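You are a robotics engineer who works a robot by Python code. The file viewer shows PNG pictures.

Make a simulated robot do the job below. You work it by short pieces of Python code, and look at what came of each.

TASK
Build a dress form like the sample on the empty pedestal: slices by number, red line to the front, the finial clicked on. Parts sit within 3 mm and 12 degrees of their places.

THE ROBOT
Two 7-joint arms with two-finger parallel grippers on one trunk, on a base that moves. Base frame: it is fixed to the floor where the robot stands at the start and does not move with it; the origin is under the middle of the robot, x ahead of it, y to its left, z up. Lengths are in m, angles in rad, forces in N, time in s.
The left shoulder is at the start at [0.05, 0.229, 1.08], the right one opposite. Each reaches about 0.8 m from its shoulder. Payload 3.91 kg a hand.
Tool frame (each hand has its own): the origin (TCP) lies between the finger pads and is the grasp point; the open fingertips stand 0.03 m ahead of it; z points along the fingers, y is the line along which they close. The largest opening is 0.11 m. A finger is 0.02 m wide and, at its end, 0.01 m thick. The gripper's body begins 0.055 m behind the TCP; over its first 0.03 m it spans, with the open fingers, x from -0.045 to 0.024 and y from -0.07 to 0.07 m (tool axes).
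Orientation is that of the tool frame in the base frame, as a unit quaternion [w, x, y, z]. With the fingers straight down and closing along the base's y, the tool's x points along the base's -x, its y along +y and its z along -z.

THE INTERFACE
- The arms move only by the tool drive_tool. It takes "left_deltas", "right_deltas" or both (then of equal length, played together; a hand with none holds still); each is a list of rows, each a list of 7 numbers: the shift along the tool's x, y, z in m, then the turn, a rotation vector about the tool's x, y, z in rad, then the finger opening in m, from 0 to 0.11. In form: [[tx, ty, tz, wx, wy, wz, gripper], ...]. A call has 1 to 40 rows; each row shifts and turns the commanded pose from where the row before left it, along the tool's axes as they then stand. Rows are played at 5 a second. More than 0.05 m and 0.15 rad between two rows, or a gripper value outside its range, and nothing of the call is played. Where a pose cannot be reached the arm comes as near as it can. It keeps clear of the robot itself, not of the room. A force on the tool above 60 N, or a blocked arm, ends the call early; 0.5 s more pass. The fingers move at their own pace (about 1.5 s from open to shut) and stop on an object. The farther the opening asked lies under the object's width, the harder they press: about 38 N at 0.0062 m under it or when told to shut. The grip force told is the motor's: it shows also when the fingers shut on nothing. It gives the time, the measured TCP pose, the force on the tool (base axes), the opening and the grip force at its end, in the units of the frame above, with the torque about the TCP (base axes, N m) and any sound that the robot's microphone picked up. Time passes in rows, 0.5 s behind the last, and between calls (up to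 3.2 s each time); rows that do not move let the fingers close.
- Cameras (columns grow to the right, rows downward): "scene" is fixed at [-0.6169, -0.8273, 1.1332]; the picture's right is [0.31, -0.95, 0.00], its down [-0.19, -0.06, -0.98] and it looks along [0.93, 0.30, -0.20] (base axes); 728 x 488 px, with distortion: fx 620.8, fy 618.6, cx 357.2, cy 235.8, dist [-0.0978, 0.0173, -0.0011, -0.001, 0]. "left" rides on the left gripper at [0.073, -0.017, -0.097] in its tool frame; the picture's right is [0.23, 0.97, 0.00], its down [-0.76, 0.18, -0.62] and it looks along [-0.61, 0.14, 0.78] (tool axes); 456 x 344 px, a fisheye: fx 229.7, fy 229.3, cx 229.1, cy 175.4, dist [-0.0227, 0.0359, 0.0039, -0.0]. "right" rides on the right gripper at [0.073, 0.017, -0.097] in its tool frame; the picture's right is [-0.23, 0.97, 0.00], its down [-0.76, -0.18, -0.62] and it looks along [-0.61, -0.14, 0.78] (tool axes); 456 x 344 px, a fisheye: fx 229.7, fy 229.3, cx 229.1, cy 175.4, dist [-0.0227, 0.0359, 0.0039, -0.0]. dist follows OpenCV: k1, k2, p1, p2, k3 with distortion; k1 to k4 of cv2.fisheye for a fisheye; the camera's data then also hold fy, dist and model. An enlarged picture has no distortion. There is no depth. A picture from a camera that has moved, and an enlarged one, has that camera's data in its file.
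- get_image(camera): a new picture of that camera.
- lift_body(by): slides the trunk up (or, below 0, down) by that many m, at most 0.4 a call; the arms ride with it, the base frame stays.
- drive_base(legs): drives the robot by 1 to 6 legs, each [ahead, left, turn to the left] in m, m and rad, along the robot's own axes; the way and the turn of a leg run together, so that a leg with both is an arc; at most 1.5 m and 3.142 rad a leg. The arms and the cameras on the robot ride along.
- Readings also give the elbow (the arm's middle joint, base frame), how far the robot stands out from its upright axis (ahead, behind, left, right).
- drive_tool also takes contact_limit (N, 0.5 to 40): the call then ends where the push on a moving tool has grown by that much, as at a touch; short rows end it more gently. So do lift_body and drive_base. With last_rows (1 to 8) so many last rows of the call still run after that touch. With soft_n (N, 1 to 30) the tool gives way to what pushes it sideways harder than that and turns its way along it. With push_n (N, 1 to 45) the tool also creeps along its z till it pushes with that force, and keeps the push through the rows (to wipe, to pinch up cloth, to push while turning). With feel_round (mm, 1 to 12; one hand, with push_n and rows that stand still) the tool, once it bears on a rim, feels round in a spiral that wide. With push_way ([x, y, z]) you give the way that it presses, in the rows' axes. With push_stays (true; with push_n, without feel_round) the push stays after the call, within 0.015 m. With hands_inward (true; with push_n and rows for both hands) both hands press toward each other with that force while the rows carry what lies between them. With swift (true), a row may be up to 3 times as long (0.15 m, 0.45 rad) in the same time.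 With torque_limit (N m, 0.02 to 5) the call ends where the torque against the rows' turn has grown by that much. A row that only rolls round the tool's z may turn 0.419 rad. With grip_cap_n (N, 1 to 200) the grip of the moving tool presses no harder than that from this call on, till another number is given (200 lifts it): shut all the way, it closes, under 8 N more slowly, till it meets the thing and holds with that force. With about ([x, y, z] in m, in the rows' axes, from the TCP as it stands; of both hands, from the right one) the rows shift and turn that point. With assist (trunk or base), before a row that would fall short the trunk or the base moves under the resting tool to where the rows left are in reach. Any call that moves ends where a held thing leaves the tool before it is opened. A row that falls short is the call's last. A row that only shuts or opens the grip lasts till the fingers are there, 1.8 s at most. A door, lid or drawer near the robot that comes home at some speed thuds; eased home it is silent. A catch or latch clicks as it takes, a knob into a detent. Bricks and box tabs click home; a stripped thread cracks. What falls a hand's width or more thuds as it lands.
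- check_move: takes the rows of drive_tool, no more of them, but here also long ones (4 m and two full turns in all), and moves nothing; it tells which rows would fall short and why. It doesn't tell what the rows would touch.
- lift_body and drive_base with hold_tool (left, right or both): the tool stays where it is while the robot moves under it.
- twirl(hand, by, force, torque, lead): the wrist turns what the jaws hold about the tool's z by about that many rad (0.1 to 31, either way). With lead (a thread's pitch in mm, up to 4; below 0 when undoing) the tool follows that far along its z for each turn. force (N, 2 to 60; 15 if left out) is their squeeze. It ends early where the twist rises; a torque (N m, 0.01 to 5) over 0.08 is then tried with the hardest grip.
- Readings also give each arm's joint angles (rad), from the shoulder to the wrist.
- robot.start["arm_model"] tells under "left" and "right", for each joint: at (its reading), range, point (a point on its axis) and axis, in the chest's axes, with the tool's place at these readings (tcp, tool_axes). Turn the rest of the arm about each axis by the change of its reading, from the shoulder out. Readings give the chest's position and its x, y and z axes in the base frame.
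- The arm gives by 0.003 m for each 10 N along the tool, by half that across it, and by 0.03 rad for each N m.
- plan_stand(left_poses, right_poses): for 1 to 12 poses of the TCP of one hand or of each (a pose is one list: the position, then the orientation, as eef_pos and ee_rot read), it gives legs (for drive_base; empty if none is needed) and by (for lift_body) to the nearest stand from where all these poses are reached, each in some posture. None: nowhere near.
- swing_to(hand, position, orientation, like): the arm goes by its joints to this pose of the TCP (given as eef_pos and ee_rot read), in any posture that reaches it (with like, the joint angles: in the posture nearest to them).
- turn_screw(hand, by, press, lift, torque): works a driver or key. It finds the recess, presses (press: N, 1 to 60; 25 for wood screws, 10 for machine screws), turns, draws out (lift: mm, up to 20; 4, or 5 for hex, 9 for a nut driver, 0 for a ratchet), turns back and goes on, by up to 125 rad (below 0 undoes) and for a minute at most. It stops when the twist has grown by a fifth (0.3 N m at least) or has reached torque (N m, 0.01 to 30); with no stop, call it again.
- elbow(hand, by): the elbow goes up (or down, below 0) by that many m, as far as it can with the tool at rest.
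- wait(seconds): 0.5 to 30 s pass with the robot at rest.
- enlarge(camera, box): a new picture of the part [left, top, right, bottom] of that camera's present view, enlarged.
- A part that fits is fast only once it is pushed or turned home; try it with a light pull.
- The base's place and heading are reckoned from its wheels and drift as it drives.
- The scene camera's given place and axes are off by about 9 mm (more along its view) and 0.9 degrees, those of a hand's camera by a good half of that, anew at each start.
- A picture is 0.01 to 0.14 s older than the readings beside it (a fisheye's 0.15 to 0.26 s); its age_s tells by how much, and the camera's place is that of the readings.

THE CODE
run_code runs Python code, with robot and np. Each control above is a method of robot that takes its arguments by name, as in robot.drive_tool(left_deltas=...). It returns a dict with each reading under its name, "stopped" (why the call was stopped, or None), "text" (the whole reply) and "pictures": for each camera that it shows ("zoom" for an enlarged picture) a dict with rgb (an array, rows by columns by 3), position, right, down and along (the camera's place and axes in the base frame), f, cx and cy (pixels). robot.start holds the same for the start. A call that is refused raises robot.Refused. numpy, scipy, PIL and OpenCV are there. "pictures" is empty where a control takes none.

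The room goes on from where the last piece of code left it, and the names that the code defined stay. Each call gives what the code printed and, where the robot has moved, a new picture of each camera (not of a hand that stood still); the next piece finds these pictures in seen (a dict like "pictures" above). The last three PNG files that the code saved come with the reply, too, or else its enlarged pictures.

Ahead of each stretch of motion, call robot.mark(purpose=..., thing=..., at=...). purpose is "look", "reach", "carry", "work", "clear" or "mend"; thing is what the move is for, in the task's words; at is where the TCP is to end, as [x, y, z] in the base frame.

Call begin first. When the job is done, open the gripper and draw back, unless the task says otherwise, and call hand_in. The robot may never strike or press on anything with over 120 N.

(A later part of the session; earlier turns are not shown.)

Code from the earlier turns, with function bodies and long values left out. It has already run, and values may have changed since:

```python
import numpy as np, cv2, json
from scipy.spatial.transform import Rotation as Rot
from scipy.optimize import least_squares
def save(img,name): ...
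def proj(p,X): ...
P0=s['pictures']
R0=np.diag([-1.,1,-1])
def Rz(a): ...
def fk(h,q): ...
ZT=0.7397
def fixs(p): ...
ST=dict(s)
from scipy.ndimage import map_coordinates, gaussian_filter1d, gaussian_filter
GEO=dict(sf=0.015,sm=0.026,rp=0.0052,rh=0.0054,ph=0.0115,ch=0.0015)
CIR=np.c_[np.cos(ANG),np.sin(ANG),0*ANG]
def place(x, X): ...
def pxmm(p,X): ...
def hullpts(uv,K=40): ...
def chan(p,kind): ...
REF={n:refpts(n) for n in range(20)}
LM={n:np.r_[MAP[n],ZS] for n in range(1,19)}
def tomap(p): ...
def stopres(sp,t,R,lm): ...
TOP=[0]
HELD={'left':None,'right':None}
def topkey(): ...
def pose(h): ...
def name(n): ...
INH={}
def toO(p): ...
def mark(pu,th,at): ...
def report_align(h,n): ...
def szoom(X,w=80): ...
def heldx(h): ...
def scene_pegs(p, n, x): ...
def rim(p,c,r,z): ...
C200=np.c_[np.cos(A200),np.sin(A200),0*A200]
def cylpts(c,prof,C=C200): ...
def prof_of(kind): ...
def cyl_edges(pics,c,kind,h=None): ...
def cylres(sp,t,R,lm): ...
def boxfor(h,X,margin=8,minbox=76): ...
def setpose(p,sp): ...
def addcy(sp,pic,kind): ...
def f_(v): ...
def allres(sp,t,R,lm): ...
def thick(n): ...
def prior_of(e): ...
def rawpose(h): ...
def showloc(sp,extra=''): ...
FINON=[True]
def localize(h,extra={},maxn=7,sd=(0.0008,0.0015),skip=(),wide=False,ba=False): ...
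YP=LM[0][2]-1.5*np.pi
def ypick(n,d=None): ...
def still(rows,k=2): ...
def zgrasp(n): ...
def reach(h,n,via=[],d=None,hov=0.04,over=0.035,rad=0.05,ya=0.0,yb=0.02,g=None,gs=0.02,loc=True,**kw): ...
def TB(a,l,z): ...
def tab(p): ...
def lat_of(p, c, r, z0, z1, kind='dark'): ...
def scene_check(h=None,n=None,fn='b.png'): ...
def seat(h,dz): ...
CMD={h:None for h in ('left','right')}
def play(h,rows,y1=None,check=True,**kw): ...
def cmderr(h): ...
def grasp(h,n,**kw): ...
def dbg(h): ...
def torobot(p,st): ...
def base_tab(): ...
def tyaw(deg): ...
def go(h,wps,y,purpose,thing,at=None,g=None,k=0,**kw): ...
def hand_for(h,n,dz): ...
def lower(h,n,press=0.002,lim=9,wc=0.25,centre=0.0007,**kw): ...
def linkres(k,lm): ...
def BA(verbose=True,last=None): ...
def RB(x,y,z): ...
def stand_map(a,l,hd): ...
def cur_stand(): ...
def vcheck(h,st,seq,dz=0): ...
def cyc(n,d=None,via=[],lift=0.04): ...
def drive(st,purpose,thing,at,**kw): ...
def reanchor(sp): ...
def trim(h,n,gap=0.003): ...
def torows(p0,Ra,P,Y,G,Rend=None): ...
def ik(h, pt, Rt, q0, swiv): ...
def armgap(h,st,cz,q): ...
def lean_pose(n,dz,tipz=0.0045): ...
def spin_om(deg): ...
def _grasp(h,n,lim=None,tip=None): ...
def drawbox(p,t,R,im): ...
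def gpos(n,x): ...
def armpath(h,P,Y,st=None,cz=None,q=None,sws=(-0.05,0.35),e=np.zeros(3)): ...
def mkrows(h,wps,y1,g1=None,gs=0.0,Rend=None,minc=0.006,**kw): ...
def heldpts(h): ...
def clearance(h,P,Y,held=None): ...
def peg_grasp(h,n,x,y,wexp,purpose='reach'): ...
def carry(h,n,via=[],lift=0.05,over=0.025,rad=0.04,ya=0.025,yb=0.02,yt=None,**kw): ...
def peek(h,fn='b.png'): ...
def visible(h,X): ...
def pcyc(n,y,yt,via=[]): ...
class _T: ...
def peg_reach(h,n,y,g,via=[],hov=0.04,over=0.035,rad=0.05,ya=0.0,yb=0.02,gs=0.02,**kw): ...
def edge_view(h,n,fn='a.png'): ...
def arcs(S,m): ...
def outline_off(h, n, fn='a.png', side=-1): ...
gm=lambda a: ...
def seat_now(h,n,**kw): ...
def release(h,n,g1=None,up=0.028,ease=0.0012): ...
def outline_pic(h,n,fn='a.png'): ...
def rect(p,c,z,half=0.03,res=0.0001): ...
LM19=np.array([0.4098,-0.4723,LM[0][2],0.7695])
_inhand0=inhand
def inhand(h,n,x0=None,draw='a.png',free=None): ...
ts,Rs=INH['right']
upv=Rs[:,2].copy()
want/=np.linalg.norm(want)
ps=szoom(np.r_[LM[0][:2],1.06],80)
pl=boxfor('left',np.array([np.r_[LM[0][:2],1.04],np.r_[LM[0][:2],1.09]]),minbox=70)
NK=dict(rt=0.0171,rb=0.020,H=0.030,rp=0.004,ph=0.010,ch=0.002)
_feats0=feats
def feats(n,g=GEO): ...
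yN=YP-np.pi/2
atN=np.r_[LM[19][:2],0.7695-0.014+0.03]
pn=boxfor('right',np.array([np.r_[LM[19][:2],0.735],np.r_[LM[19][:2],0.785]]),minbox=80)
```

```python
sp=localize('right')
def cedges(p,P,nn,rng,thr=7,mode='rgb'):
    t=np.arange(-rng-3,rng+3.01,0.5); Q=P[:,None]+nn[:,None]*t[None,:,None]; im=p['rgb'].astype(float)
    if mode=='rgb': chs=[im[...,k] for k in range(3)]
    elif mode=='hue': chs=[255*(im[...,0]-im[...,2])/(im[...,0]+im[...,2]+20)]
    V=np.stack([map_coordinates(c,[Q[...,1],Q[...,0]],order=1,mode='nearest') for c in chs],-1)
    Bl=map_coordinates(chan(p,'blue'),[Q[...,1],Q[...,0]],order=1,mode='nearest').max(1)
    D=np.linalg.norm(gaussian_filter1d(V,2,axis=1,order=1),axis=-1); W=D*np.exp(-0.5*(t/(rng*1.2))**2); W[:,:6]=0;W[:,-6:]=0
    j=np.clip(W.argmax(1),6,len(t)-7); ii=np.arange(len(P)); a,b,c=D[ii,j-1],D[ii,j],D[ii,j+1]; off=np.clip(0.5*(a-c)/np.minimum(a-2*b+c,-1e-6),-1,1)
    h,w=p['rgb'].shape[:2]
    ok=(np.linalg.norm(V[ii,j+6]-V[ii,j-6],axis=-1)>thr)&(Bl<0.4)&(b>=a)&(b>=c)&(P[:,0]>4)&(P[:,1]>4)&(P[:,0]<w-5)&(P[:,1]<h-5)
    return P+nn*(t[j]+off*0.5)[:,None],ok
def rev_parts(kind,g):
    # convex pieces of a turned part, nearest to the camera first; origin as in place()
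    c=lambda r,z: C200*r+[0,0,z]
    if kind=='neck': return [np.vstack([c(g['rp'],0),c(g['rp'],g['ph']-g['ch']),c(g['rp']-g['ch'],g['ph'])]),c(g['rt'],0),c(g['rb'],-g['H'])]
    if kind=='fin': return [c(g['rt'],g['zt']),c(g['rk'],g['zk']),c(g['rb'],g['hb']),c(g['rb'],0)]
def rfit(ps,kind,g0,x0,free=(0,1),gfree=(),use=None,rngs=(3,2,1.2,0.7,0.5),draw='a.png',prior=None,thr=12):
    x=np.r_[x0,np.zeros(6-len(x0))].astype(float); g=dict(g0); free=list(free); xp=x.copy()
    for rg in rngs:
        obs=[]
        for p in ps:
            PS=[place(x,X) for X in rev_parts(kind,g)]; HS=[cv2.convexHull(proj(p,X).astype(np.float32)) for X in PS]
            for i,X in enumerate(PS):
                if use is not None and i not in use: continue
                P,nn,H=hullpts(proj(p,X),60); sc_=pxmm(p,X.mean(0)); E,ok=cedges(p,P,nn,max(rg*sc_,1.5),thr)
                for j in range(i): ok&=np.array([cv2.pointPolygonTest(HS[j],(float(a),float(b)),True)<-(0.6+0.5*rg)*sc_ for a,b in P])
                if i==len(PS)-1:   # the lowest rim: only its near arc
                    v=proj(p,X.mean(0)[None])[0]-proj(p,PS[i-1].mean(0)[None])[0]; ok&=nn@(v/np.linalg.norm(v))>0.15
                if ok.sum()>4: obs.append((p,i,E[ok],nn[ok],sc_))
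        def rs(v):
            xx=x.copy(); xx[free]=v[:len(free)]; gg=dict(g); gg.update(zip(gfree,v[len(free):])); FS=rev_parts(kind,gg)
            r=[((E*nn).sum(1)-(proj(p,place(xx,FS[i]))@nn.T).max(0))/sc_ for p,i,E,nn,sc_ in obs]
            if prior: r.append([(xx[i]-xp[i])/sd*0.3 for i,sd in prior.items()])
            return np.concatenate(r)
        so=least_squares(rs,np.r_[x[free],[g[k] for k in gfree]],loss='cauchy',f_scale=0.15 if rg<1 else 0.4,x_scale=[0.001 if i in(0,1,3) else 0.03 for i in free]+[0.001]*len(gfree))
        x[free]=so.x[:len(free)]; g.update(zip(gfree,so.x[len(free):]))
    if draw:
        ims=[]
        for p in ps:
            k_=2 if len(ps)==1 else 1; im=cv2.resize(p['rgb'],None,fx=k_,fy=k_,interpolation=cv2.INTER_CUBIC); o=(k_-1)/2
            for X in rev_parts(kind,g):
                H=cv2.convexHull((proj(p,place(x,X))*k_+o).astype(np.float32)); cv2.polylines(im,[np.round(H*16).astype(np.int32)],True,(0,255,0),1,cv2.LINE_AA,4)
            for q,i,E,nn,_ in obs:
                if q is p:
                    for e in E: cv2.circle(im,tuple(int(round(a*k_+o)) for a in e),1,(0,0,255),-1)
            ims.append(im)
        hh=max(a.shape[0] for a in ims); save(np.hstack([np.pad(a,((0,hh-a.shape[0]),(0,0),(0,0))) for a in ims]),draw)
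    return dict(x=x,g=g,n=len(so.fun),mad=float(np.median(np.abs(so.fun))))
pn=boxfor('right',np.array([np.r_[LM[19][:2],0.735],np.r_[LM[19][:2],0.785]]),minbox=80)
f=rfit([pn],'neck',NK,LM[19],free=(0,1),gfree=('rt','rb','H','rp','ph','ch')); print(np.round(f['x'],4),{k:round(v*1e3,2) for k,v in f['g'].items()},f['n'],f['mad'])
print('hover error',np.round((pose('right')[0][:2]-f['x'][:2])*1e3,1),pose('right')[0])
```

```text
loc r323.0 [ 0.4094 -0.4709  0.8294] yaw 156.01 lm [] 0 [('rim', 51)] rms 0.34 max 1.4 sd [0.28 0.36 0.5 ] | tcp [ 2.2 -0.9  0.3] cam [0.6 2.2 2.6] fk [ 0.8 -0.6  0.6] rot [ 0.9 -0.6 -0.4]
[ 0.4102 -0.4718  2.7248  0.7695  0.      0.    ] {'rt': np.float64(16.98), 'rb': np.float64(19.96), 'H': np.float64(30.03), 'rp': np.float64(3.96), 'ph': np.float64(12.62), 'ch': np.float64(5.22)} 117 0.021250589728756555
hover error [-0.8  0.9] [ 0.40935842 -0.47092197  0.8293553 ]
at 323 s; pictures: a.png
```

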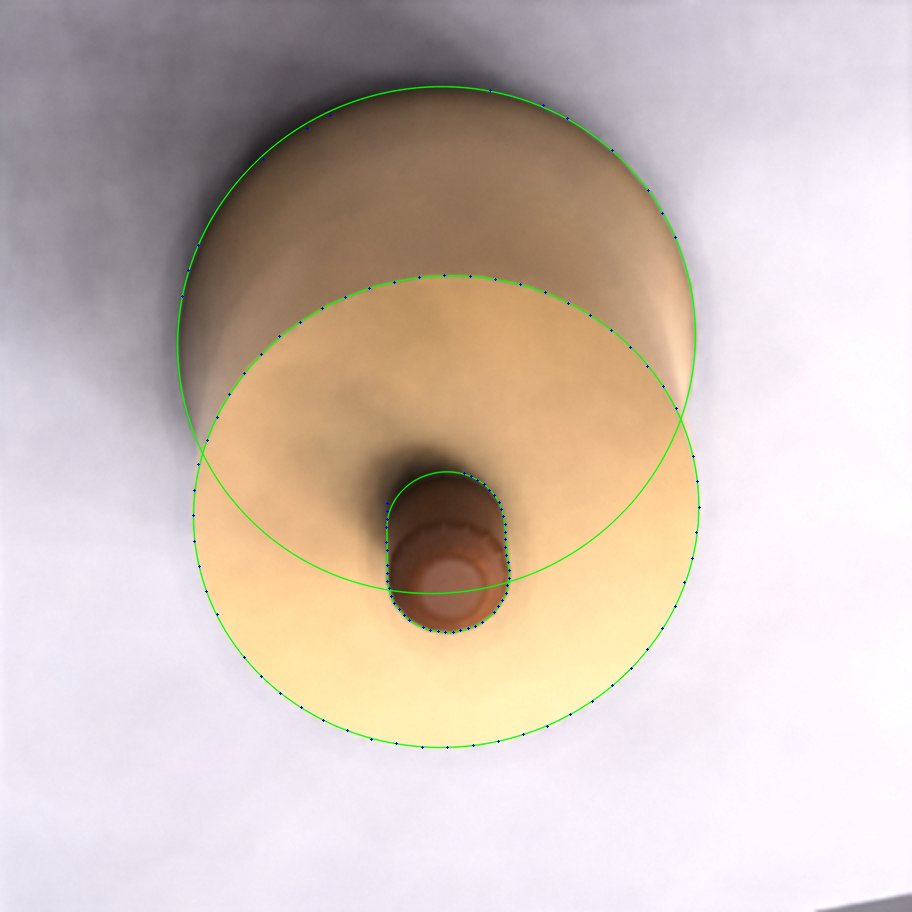

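```python
NK.update(rt=0.01698,rb=0.01996,H=0.030,rp=0.00396,ph=0.0095,ch=0.0021); LM[19][:2]=f['x'][:2]
_inhand1=inhand
def inhand(h,n,x0=None,draw='a.png',free=None):
    if n<19: return _inhand1(h,n,x0,draw,free)
    t,R=pose(h); kind,g=('neck',NK) if n==19 else ('fin',FG)
    if x0 is None: x0=heldx(h)
    x0=np.r_[x0,np.zeros(6-len(x0))]; p=boxfor(h,place(x0,np.vstack(rev_parts(kind,g))),margin=8)
    f=rfit([p],kind,g,x0,free=(0,1,3,4,5) if free is None else free,draw=draw,prior={3:0.002,4:0.02,5:0.02},rngs=(2.5,1.5,1.0,0.6,0.5)); x=f['x']
    Rw_=Rz(x[2])@Rot.from_rotvec([x[4],x[5],0]).as_matrix(); INH[h]=(R.T@(x[[0,1,3]]-t),R.T@Rw_)
    print('  in hand',n,np.round(INH[h][0]*1e3,2),'tilt deg',np.round(np.degrees(INH[h][1][:2,2]),2),'n',f['n'],'mad',round(f['mad'],3)); return f
def down_grasp(h,n,x,zg,y,v=0.016):
    CMD[h]=pose(h); H=pose(h)[0][2]-zg
    rows,P,Y=mkrows(h,[np.r_[x[:2],zg+H*0.65],np.r_[x[:2],zg]],y,rad=0.006,v=v,yb=0.008)
    mark('reach',name(n),np.r_[x[:2],zg]); r=play(h,still(rows,1)+[[0.,0,0,0,0,0,0.0]]*2,y)
    if r['stopped']: raise RuntimeError('stopped')
    HELD[h]=n; inhand(h,n,x[:4])
down_grasp('right',19,LM[19],0.7855,yN)
```

```text
gaps: stack 89 sample 639 mm; arm [0.105 0.659]
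right stopped None | pos [ 0.4217 -0.4683  0.7865] yaw -201.79 tilt [-0.0028  0.0066] F [0.1, -0.6, 0.4] T [-0.02, 0.0, -0.01] grip 0.0325 38.0
   q [1.569, 0.658, -2.007, 2.339, -1.892, 1.262, 1.351] elbow [0.2445, -0.6907, 1.0727] chest z 1.0823 t 325.4
   >> right joints allow a turn about the tool's z of: [1.745, -4.538]
   >> stops so far: 1
  in hand 19 [ 0.47 -0.04 16.44] tilt deg [ 0.51 -0.05] n 106 mad 0.028
at 325 s; pictures: scene, right, a.png
```

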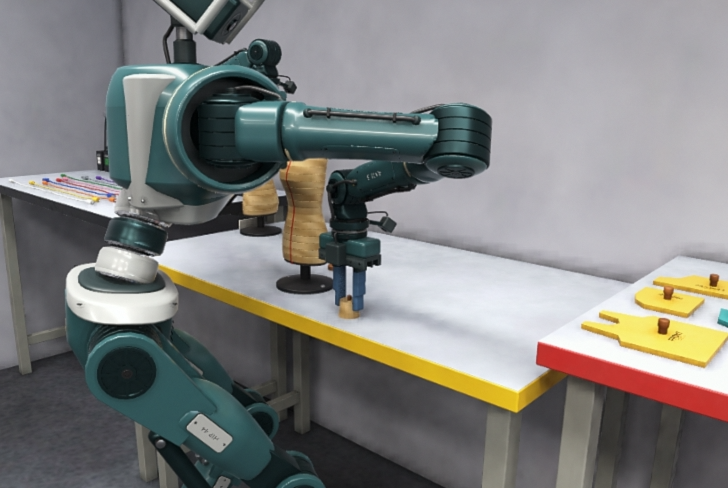

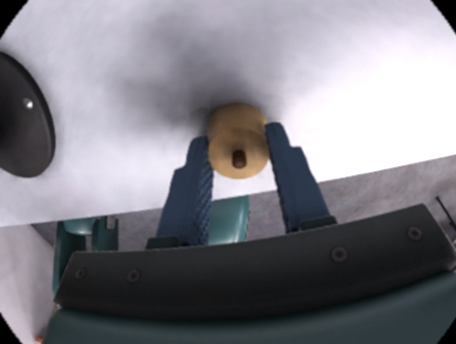

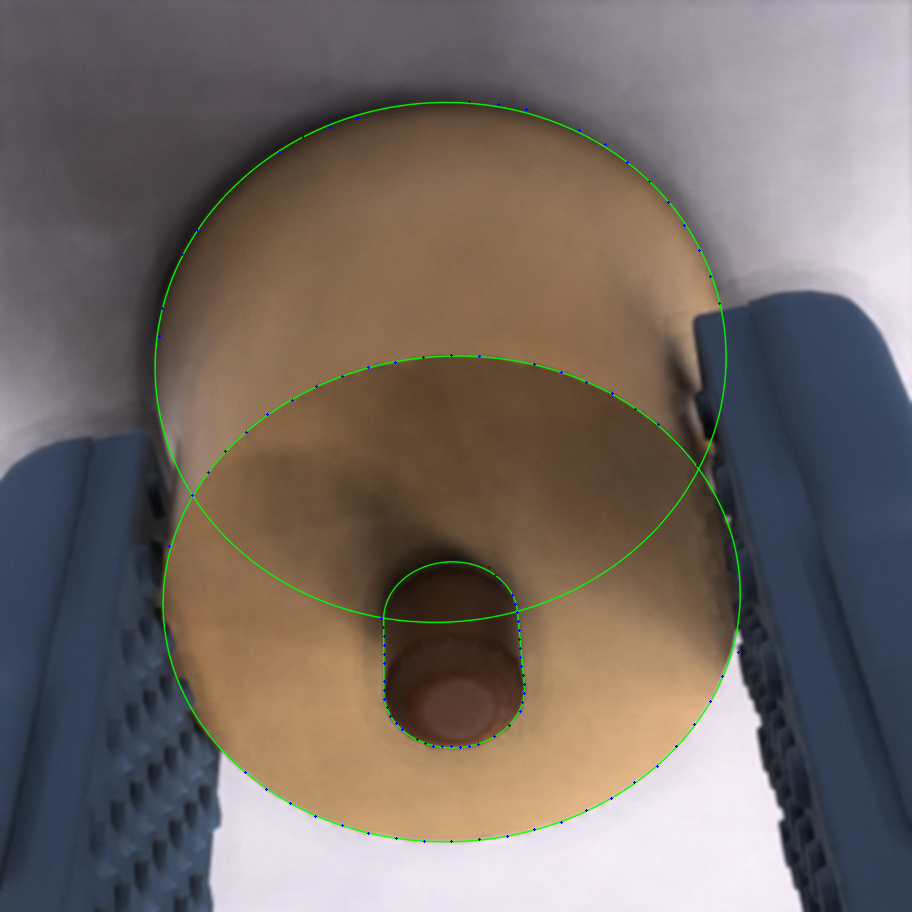

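```python
d,e=carry('right',19,via=[TB(0.575,-0.225,1.141)],lift=0.06,yt=YP-np.pi/2,rad=0.07)
def overlay(p,items,fn,k=2):
    im=cv2.resize((255*(p['rgb']/255.)**0.8).astype(np.uint8),None,fx=k,fy=k,interpolation=cv2.INTER_CUBIC); o=(k-1)/2
    for X,col in items:
        H=cv2.convexHull((proj(p,X)*k+o).astype(np.float32)); cv2.polylines(im,[np.round(H*16).astype(np.int32)],True,col,1,cv2.LINE_AA,4)
    save(im,fn)
ps=szoom(np.r_[LM[0][:2],1.07],70); save(ps['rgb'],'b.png')
pl=boxfor('left',np.array([np.r_[LM[0][:2],1.045],np.r_[LM[0][:2],1.10]]),minbox=70); save(pl['rgb'],'c.png')
```

```text
gaps: stack 24 sample 468 mm; arm [0.103 0.526]
rows 16
right stopped None | pos [ 0.5583 -0.3141  1.1167] yaw -201.79 tilt [-0.0028  0.0066] F [0.6, 1.1, -0.4] T [0.02, -0.01, 0.01] grip 0.0325 37.8
   q [2.231, 0.014, -1.442, 1.635, -0.909, 1.641, 1.309] elbow [0.3664, -0.5409, 1.271] chest z 1.0823 t 329.1
   >> right joints allow a turn about the tool's z of: [2.094, -4.363]
   >> stops so far: 1
  loc r329.1 [ 0.5522 -0.3239  1.1173] yaw 156.31 lm [118] 2 [('rim', 26)] rms 0.26 max 0.9 sd [0.16 0.12 0.31] | tcp [ 0.8  1.6 -0.6] cam [-0.3  2.3 -0.1] fk [ 0.3 -0.4  0.8] rot [ 0.5 -0.3  0.1]
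  in hand 19 [ 0.64 -0.06 16.34] tilt deg [0.39 0.02] n 111 mad 0.021
  ALIGN front,side,height mm [-0.39  1.25 19.41] rot deg [0.11 0.02 0.32]
at 329 s; pictures: scene, right, a.png, b.png, c.png
```

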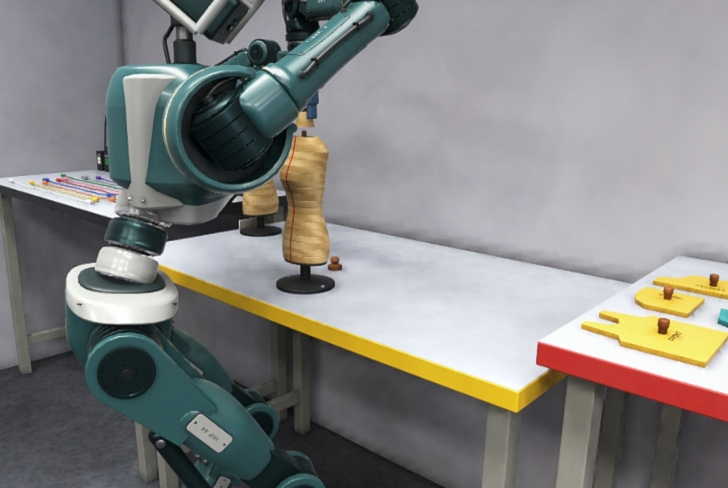

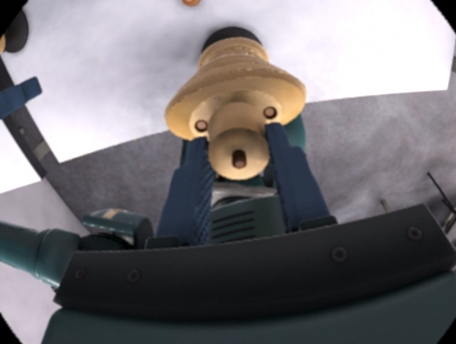

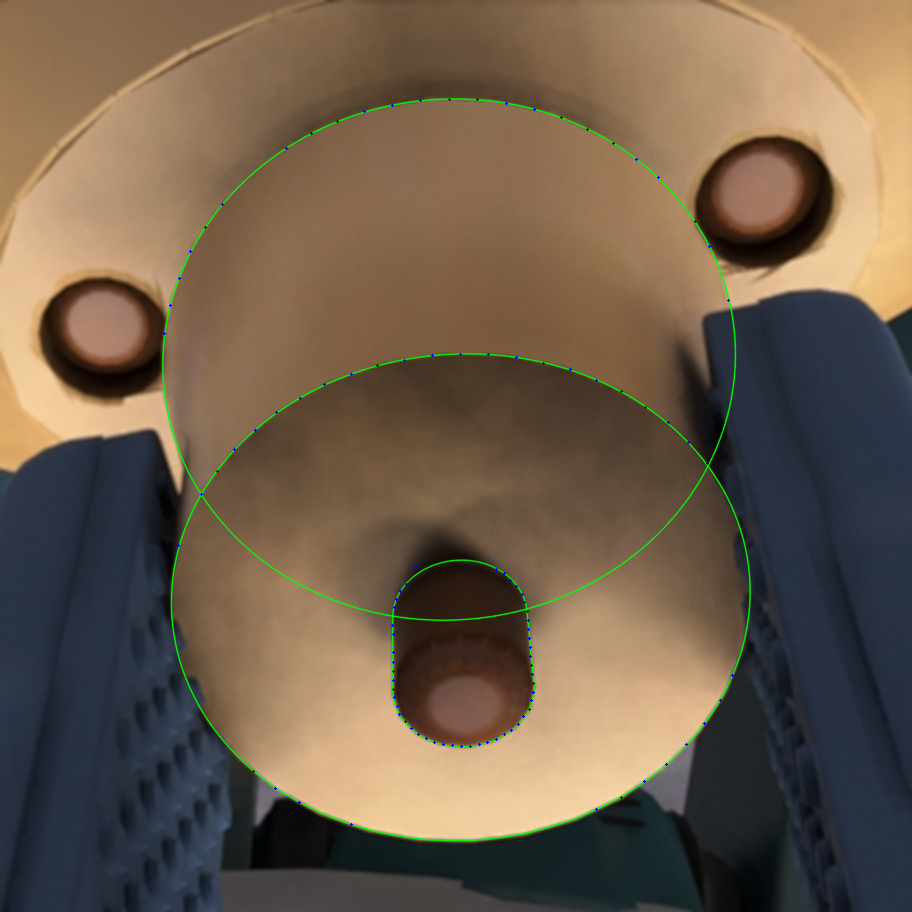

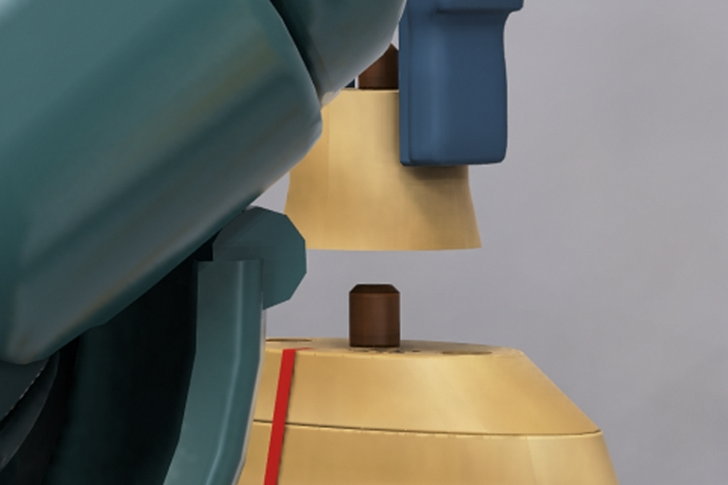

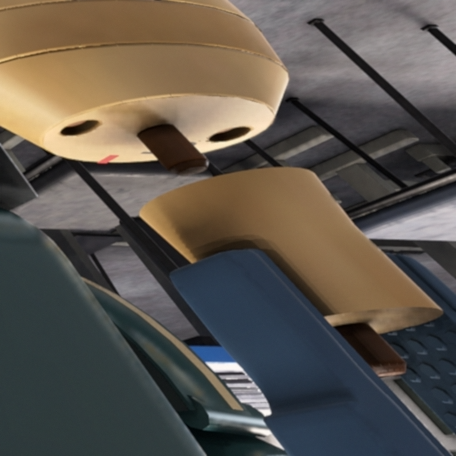

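```python
cmderr('right')
d,e=seat_now('right',19,press=0.0015,centre=0.0007)
ps=szoom(np.r_[LM[0][:2],1.07],70); save(ps['rgb'],'b.png')
```

```text
actual-cmd mm [-2.5  0.8  2.1] mrad [-5.9 -2.4  5.4]
right stopped None | pos [ 0.5588 -0.3142  1.0973] yaw -201.79 tilt [-0.0005  0.0082] F [-0.1, -0.3, 5.1] T [-0.03, -0.03, 0.0] grip 0.0325 37.7
   q [2.217, 0.014, -1.478, 1.681, -0.925, 1.585, 1.321] elbow [0.3678, -0.5471, 1.2724] chest z 1.0826 t 331.3
   >> right joints allow a turn about the tool's z of: [2.094, -4.538]
   >> stops so far: 1
  loc r331.3 [ 0.5522 -0.323   1.0979] yaw 156.29 lm [] 0 [('rim', 27)] rms 0.4 max 1.8 sd [0.46 0.6  0.68] | tcp [ 1.3  0.6 -0.6] cam [-0.2  2.3  0.7] fk [ 0.2  1.4 -0.2] rot [ 1.3 -0.5  0. ]
  in hand 19 [ 0.47 -0.1  16.54] tilt deg [0.83 0.37] n 99 mad 0.025
  ALIGN front,side,height mm [ 0.25  0.17 -0.2 ] rot deg [-0.28 -0.36  0.3 ]
at 331 s; pictures: scene, right, a.png, b.png
```

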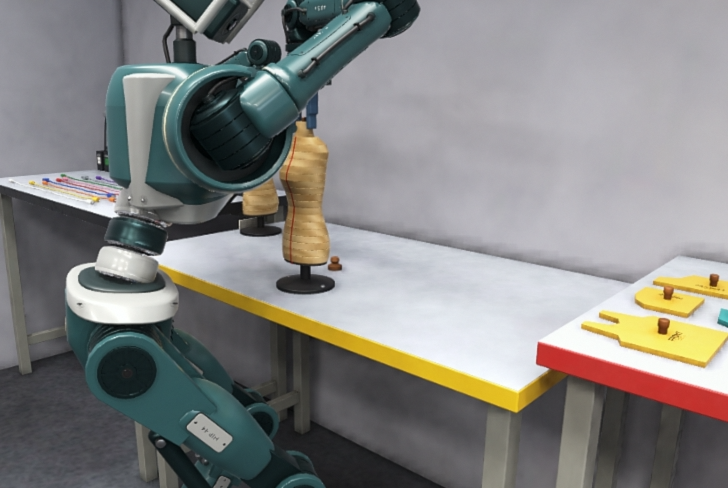

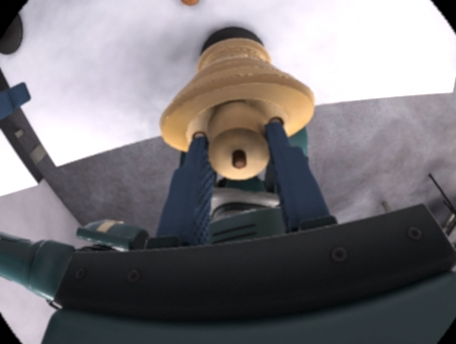

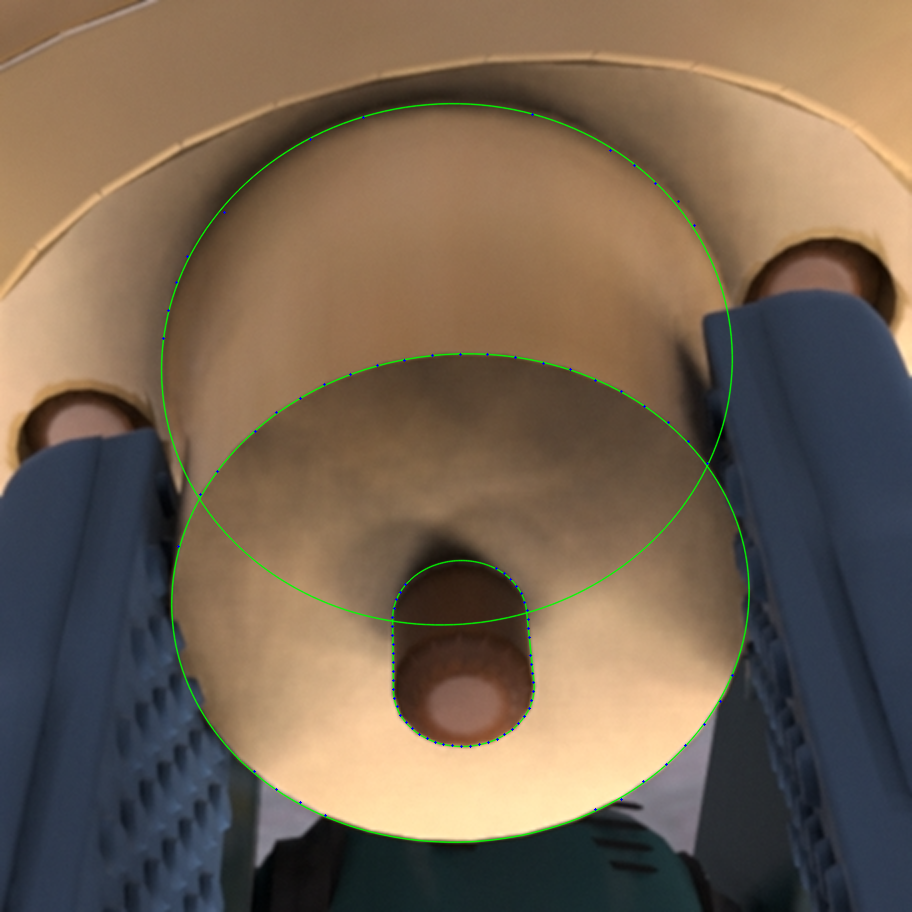

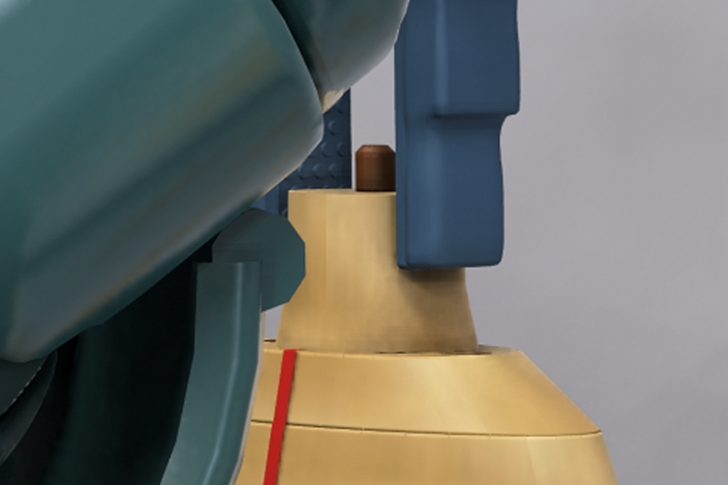

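```python
h='right'; t,R=pose(h); xh=heldx(h); up=0.038; u=R.T@np.array([0,0,1.]); g=0.052
mark('clear','neck',t+[0,0,up])
rows=[[float(b) for b in 0.001*u]+[0,0,0,g],[0,0,0,0,0,0,g]]+[[float(b) for b in a*(up-0.001)*u]+[0,0,0,g] for a in (0.15,0.37,0.35,0.13)]
r=play(h,still(rows)); HELD[h]=None
sp=localize(h)
x0=np.r_[xh[:2],LM[0][2],LM[118][3]+0.030]
p=boxfor(h,place(np.r_[x0,0,0],np.vstack(rev_parts('neck',NK))),margin=8)
f=rfit([p],'neck',NK,x0,free=(0,1)); LM[119]=f['x'][:4].copy()
fs=lambda v:np.round(Rz(-LM[0][2])[:2,:2]@(v[:2]-LM[0][:2])*1e3,2)
print('neck front,side',fs(LM[119]),'slice 18',fs(LM[118]),f['n'],f['mad'])
f2=rfit([p],'neck',NK,x0,free=(0,1,3,4,5),draw=None); print(fs(f2['x']),(f2['x'][3]-LM[118][3])*1e3,np.degrees(f2['x'][4:]))
print(REF.get(19) if isinstance(REF,dict) else REF[19])
ps=szoom(np.r_[LM[0][:2],1.07],70); save(ps['rgb'],'b.png')
pl=boxfor('left',np.array([np.r_[LM[0][:2],1.045],np.r_[LM[0][:2],1.11]]),minbox=70); save(pl['rgb'],'c.png')
```

```text
right stopped None | pos [ 0.5567 -0.3149  1.1334] yaw -201.79 tilt [-0.0028  0.0066] F [0.0, 0.2, -0.6] T [-0.02, 0.02, -0.03] grip 0.0516 0.0
   q [2.262, 0.01, -1.433, 1.597, -0.88, 1.665, 1.29] elbow [0.364, -0.5383, 1.283] chest z 1.0825 t 333.7
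   >> right joints allow a turn about the tool's z of: [2.094, -4.363]
   >> stops so far: 1
  loc r333.7 [ 0.5519 -0.3229  1.1327] yaw 156.27 lm [118] 2 [('rim', 32)] rms 0.4 max 1.3 sd [0.17 0.13 0.35] | tcp [-0.5 -0.2  0.7] cam [-1.   3.   0.9] fk [0.2 0.6 1.1] rot [ 1.2 -0.5  0.3]
neck front,side [ 0.09 -1.04] slice 18 [ 0.3 -1.2] 120 0.022360264215732506
[ 0.09 -1.04] 30.00405989906252 [0.10273992 0.05275194]
[[-7.58941521e-19  2.25875453e-19  6.00000000e-03]]
at 334 s; pictures: scene, right, a.png, b.png, c.png
```

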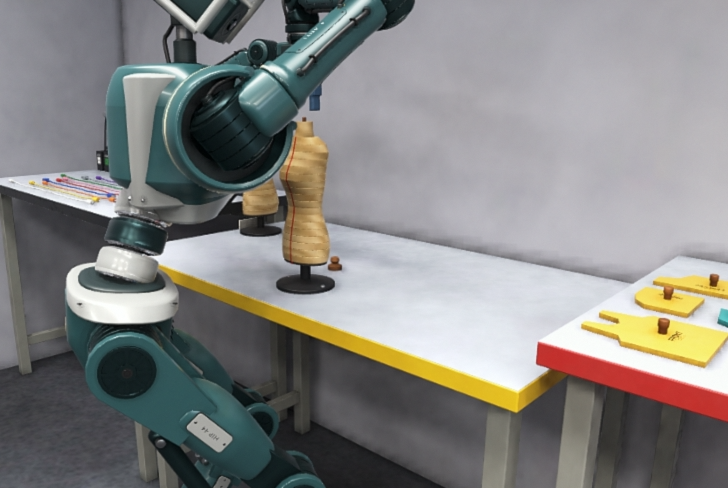

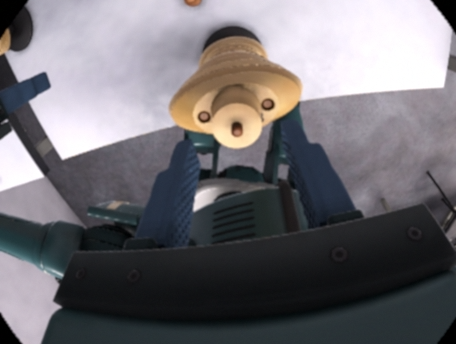

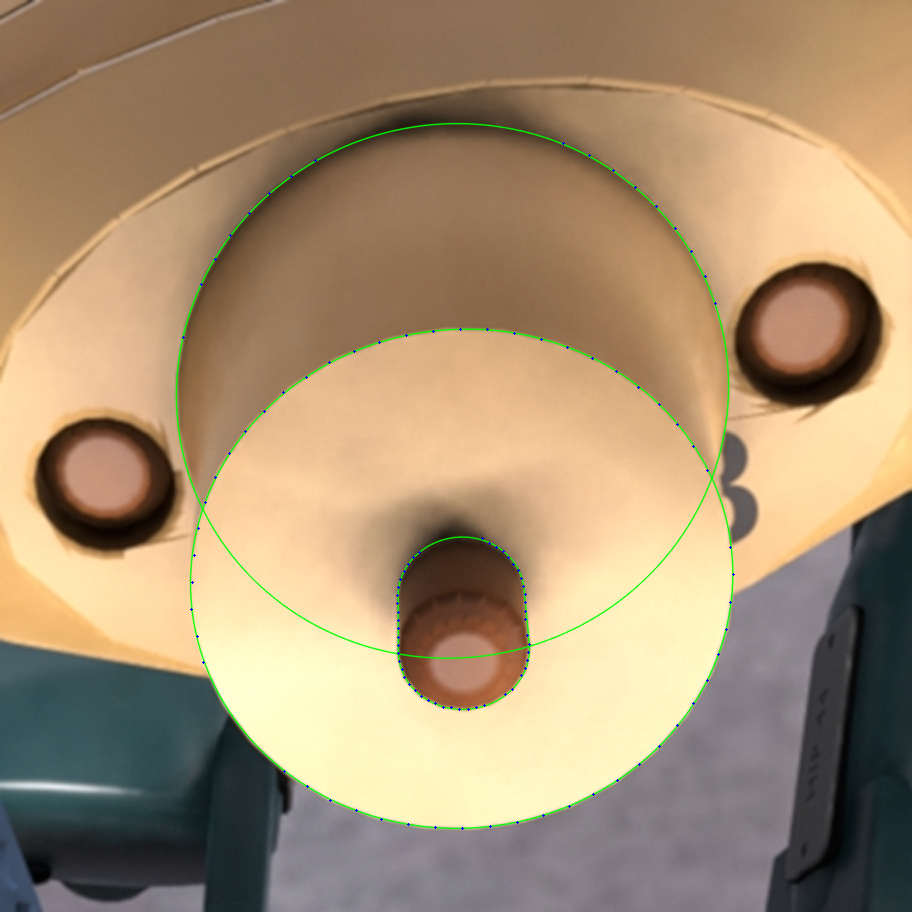

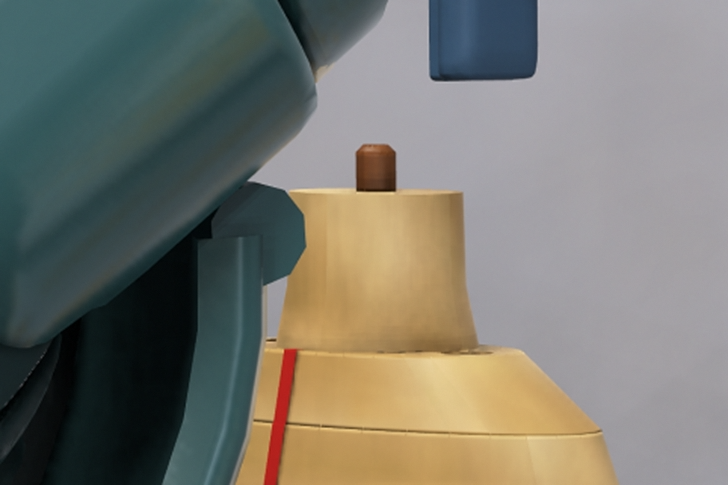

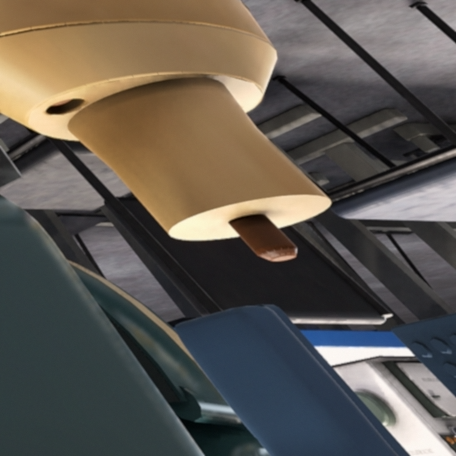

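```python
TOP[0]=19
st=cur_stand(); cz=ST['chest position'][2]; q=np.array(ST['right_joint angles'])
def swivel(h,q):
    p,R,pts,_=fk(h,q); a=pts[5]-pts[1]; a/=np.linalg.norm(a); e=pts[3]-pts[1]; e-=a*(e@a); u=np.array([0,0,1.])-a*a[2]; u/=np.linalg.norm(u); o=np.cross(u,a)*(1 if h=='left' else -1); return np.arctan2(e@u,e@o)
sw=swivel('right',q); print('swivel',sw)
cam=tomap(fixs(P0['scene'])); tg=proj(cam,np.array([np.r_[LM[0][:2],z] for z in (1.052,1.082,1.10)])); print(tg)
g,Wp=armgap('right',st,cz,q); print('now',np.round(proj(cam,Wp[[1,3]])))
for a,l,z in [(0.74,-0.275,1.135),(0.72,-0.25,1.135),(0.72,-0.25,1.16),(0.74,-0.275,1.17),(0.68,-0.27,1.15)]:
    for s_ in (0.2,sw):
        qq,er=ik('right',Rz(-st[2])@(TB(a,l,z)-[st[0],st[1],cz]),Rz(tyaw(-160)-st[2])@R0,q,s_); g,Wp=armgap('right',st,cz,qq)
        d=np.r_[LM[0][:2],1.085]-cam['position']; d/=np.linalg.norm(d); seg=Wp[1]+(Wp[3]-Wp[1])*np.linspace(0.25,1,20)[:,None]-cam['position']
        print((a,l,z),round(s_,2),np.round(proj(cam,Wp[[3]])),'upper arm to sight line',round(np.linalg.norm(np.cross(seg,d),axis=1).min(),3),np.round(qq,2))
g,Wp=armgap('right',st,cz,q); seg=Wp[1]+(Wp[3]-Wp[1])*np.linspace(0.25,1,20)[:,None]-cam['position']; print('now',np.linalg.norm(np.cross(seg,d),axis=1).min())
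```

```text
swivel 0.4518319846115469
[[303.88318627 136.17802633]
 [303.78489329 121.04953234]
 [303.72813293 111.91351118]]
now [[233. 130.]
 [380.  -4.]]
(0.74, -0.275, 1.135) 0.2 [[425.  19.]] upper arm to sight line 0.037 [ 2.12  0.35 -1.58  1.39 -1.09  1.83  0.38]
(0.74, -0.275, 1.135) 0.45 [[408.  -9.]] upper arm to sight line 0.05 [ 2.29  0.33 -1.83  1.39 -0.91  1.7   0.29]
(0.72, -0.25, 1.135) 0.2 [[424.  18.]] upper arm to sight line 0.038 [ 2.12  0.35 -1.54  1.48 -1.06  1.83  0.48]
(0.72, -0.25, 1.135) 0.45 [[407. -12.]] upper arm to sight line 0.051 [ 2.3   0.33 -1.78  1.48 -0.9   1.68  0.38]
(0.72, -0.25, 1.16) 0.2 [[419.  11.]] upper arm to sight line 0.041 [ 2.16  0.32 -1.52  1.4  -1.04  1.88  0.46]
(0.72, -0.25, 1.16) 0.45 [[402. -17.]] upper arm to sight line 0.054 [ 2.33  0.31 -1.77  1.4  -0.87  1.74  0.36]
(0.74, -0.275, 1.17) 0.2 [[418.   9.]] upper arm to sight line 0.042 [ 2.17  0.31 -1.56  1.28 -1.06  1.91  0.34]
(0.74, -0.275, 1.17) 0.45 [[401. -16.]] upper arm to sight line 0.054 [ 2.32  0.3  -1.81  1.28 -0.88  1.78  0.25]
(0.68, -0.27, 1.15) 0.2 [[425.   7.]] upper arm to sight line 0.041 [ 2.19  0.47 -1.54  1.61 -0.99  1.84  0.51]
(0.68, -0.27, 1.15) 0.45 [[403. -26.]] upper arm to sight line 0.055 [ 2.39  0.45 -1.8   1.61 -0.84  1.7   0.4 ]
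now 0.057232215619010485
at 334 s; pictures: none, as the robot has not moved
```

```python
r=go('right',[TB(0.655,-0.115,1.146),TB(0.73,-0.265,1.145)],tyaw(-160),'clear','neck',g=0.07,k=2,rad=0.04,gs=0.05)
sp=localize('right',skip=(119,))
pr_=boxfor('right',np.array([np.r_[LM[0][:2],1.045],np.r_[LM[0][:2],1.11]]),minbox=60); save(pr_['rgb'],'c.png')
```

```text
gaps: stack 13 sample 473 mm; arm [0.148 0.536]
rows 9
right stopped None | pos [ 0.5778 -0.536   1.143 ] yaw -182.75 tilt [0.0061 0.0039] F [1.2, 0.9, 0.7] T [0.01, 0.02, 0.0] grip 0.0695 0.1
   q [2.168, 0.337, -1.609, 1.389, -1.033, 1.815, 0.394] elbow [0.299, -0.6163, 1.2488] chest z 1.0822 t 336.1
   >> right joints allow a turn about the tool's z of: [3.142, -3.491]
   >> stops so far: 1
  loc r336.1 [ 0.5643 -0.5447  1.1437] yaw 175.44 lm [] 0 [('rim', 44), ('fin', 35)] rms 0.35 max 1.1 sd [0.57 0.52 0.43] | tcp [ 1.   0.  -0.7] cam [0.5 2.  0.5] fk [0.2 0.3 0.2] rot [ 1.  -1.   0.3]
at 336 s; pictures: scene, right, c.png
```

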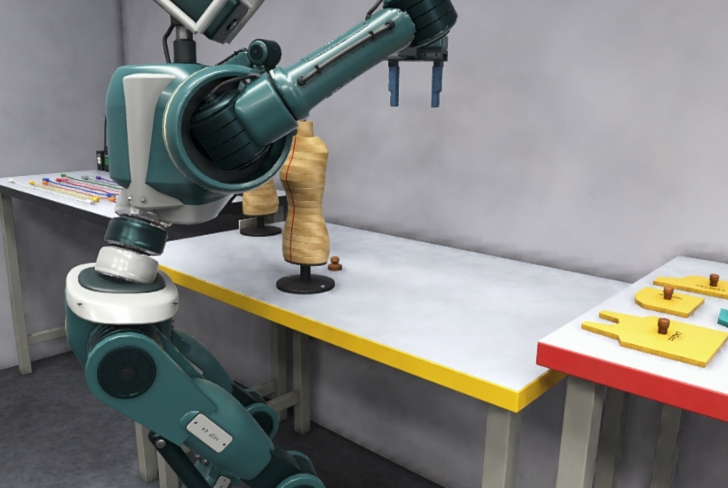

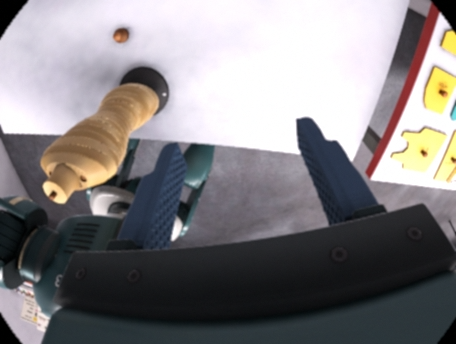

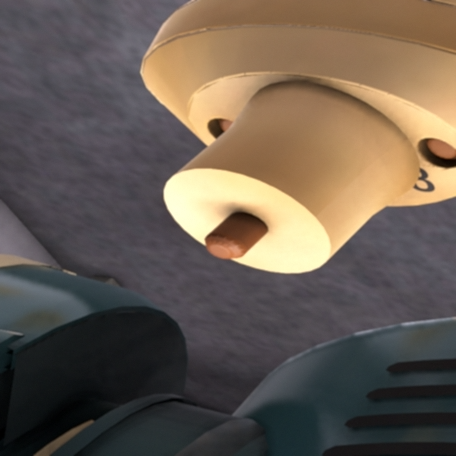

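```python
FG=dict(rt=0.0088,zt=0.0285,rk=0.0106,zk=0.0215,rb=0.0169,hb=0.0088)
yF=tyaw(-180); atfin=np.r_[LM[20][:2],ZT+0.0318]
r=go('left',[atfin+[0,0,0.11],atfin+[0,0,0.045]],yF,'reach','finial',at=atfin,g=0.054,k=2,rad=0.06,yb=0.03)
sp=localize('left',skip=(119,))
x0=np.r_[LM[20][:2],LM[0][2],ZT]
pf=boxfor('left',place(np.r_[x0,0,0],np.vstack(rev_parts('fin',FG))),margin=10); save(pf['rgb'],'b.png')
f=rfit([pf],'fin',FG,x0,free=(0,1),gfree=('rt','zt','rk','zk','rb','hb'),rngs=(2,1.2,0.7,0.5)); print(np.round(f['x'],4),{k:round(v*1e3,2) for k,v in f['g'].items()},f['n'],f['mad'])
print('hover error',np.round((pose('left')[0][:2]-f['x'][:2])*1e3,1),pose('left')[0])
```

```text
gaps: stack 56 sample 215 mm; arm [0.065 0.09 ]
rows 11
left stopped None | pos [ 0.7011 -0.3229  0.8158] yaw -202.49 tilt [0.0027 0.0035] F [-0.2, -1.0, -0.7] T [-0.03, 0.01, -0.02] grip 0.0535 0.2
   q [1.381, 0.859, -1.62, 2.066, 1.367, -1.464, -1.553] elbow [0.8011, -0.042, 1.0408] chest z 1.0837 t 338.8
   >> left joints allow a turn about the tool's z of: [1.396, -4.538]
   >> stops so far: 1
  loc l338.8 [ 0.6956 -0.3371  0.8151] yaw 155.41 lm [] 0 [('rim', 22), ('fin', 29)] rms 0.56 max 2.2 sd [0.23 0.13 0.35] | tcp [-0.1  1.4  0.7] cam [-1.3 -0.5  0.6] fk [ 1.   0.7 -0.3] rot [ 0.4 -1.4  2.7]
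[ 0.6964 -0.3349  2.7249  0.7397  0.      0.    ] {'rt': np.float64(8.98), 'zt': np.float64(28.27), 'rk': np.float64(11.01), 'zk': np.float64(21.35), 'rb': np.float64(16.94), 'hb': np.float64(9.3)} 139 0.018240573104049262
hover error [-0.8 -2.1] [ 0.69555889 -0.33708433  0.81512286]
at 339 s; pictures: scene, left, b.png, a.png
```

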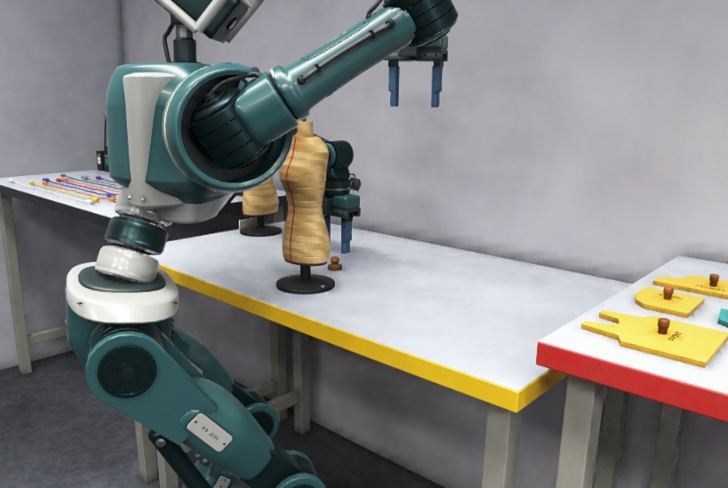

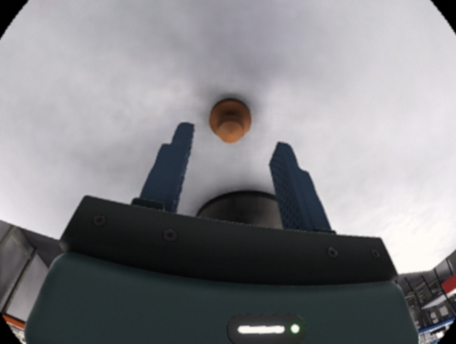

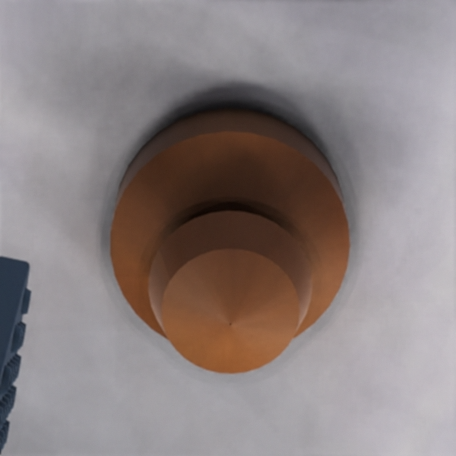

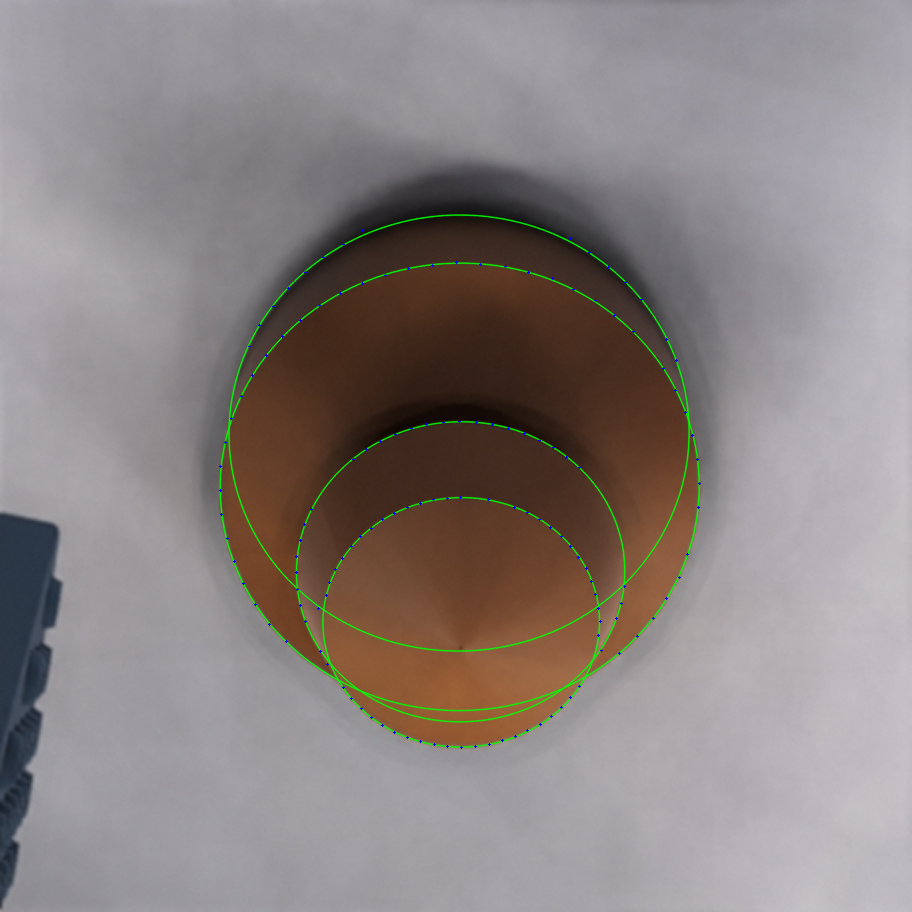

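```python
FG=dict(rt=0.009,zt=0.028,rk=0.011,zk=0.021,rb=0.017,hb=0.009)
f=rfit([pf],'fin',FG,f['x'][:4],free=(0,1,3),rngs=(1.2,0.7,0.5),draw=None); print(np.round(f['x'],5),f['n'],f['mad'])
xF=f['x'][:4].copy(); xF[3]=0.5*(xF[3]+ZT)
down_grasp('left',20,xF,xF[3]+0.0318,yF,v=0.014); FINON[0]=False
```

```text
[ 0.69622 -0.33491  2.72486  0.73967  0.       0.     ] 139 0.019376755894216502
  gaps: stack 49 sample 339 mm; arm [0.064 0.091]
left stopped None | pos [ 0.7021 -0.3196  0.7737] yaw -202.49 tilt [ 0.0012 -0.0043] F [0.4, -0.2, 0.5] T [0.01, 0.03, 0.02] grip 0.0306 37.6
   q [1.314, 0.852, -1.681, 2.023, 1.283, -1.374, -1.564] elbow [0.8012, -0.0423, 1.0262] chest z 1.0843 t 341.3
   >> left joints allow a turn about the tool's z of: [1.396, -4.712]
   >> stops so far: 1
  in hand 20 [-0.24  0.   33.36] tilt deg [-0.48  0.16] n 130 mad 0.027
at 341 s; pictures: scene, left, a.png
```

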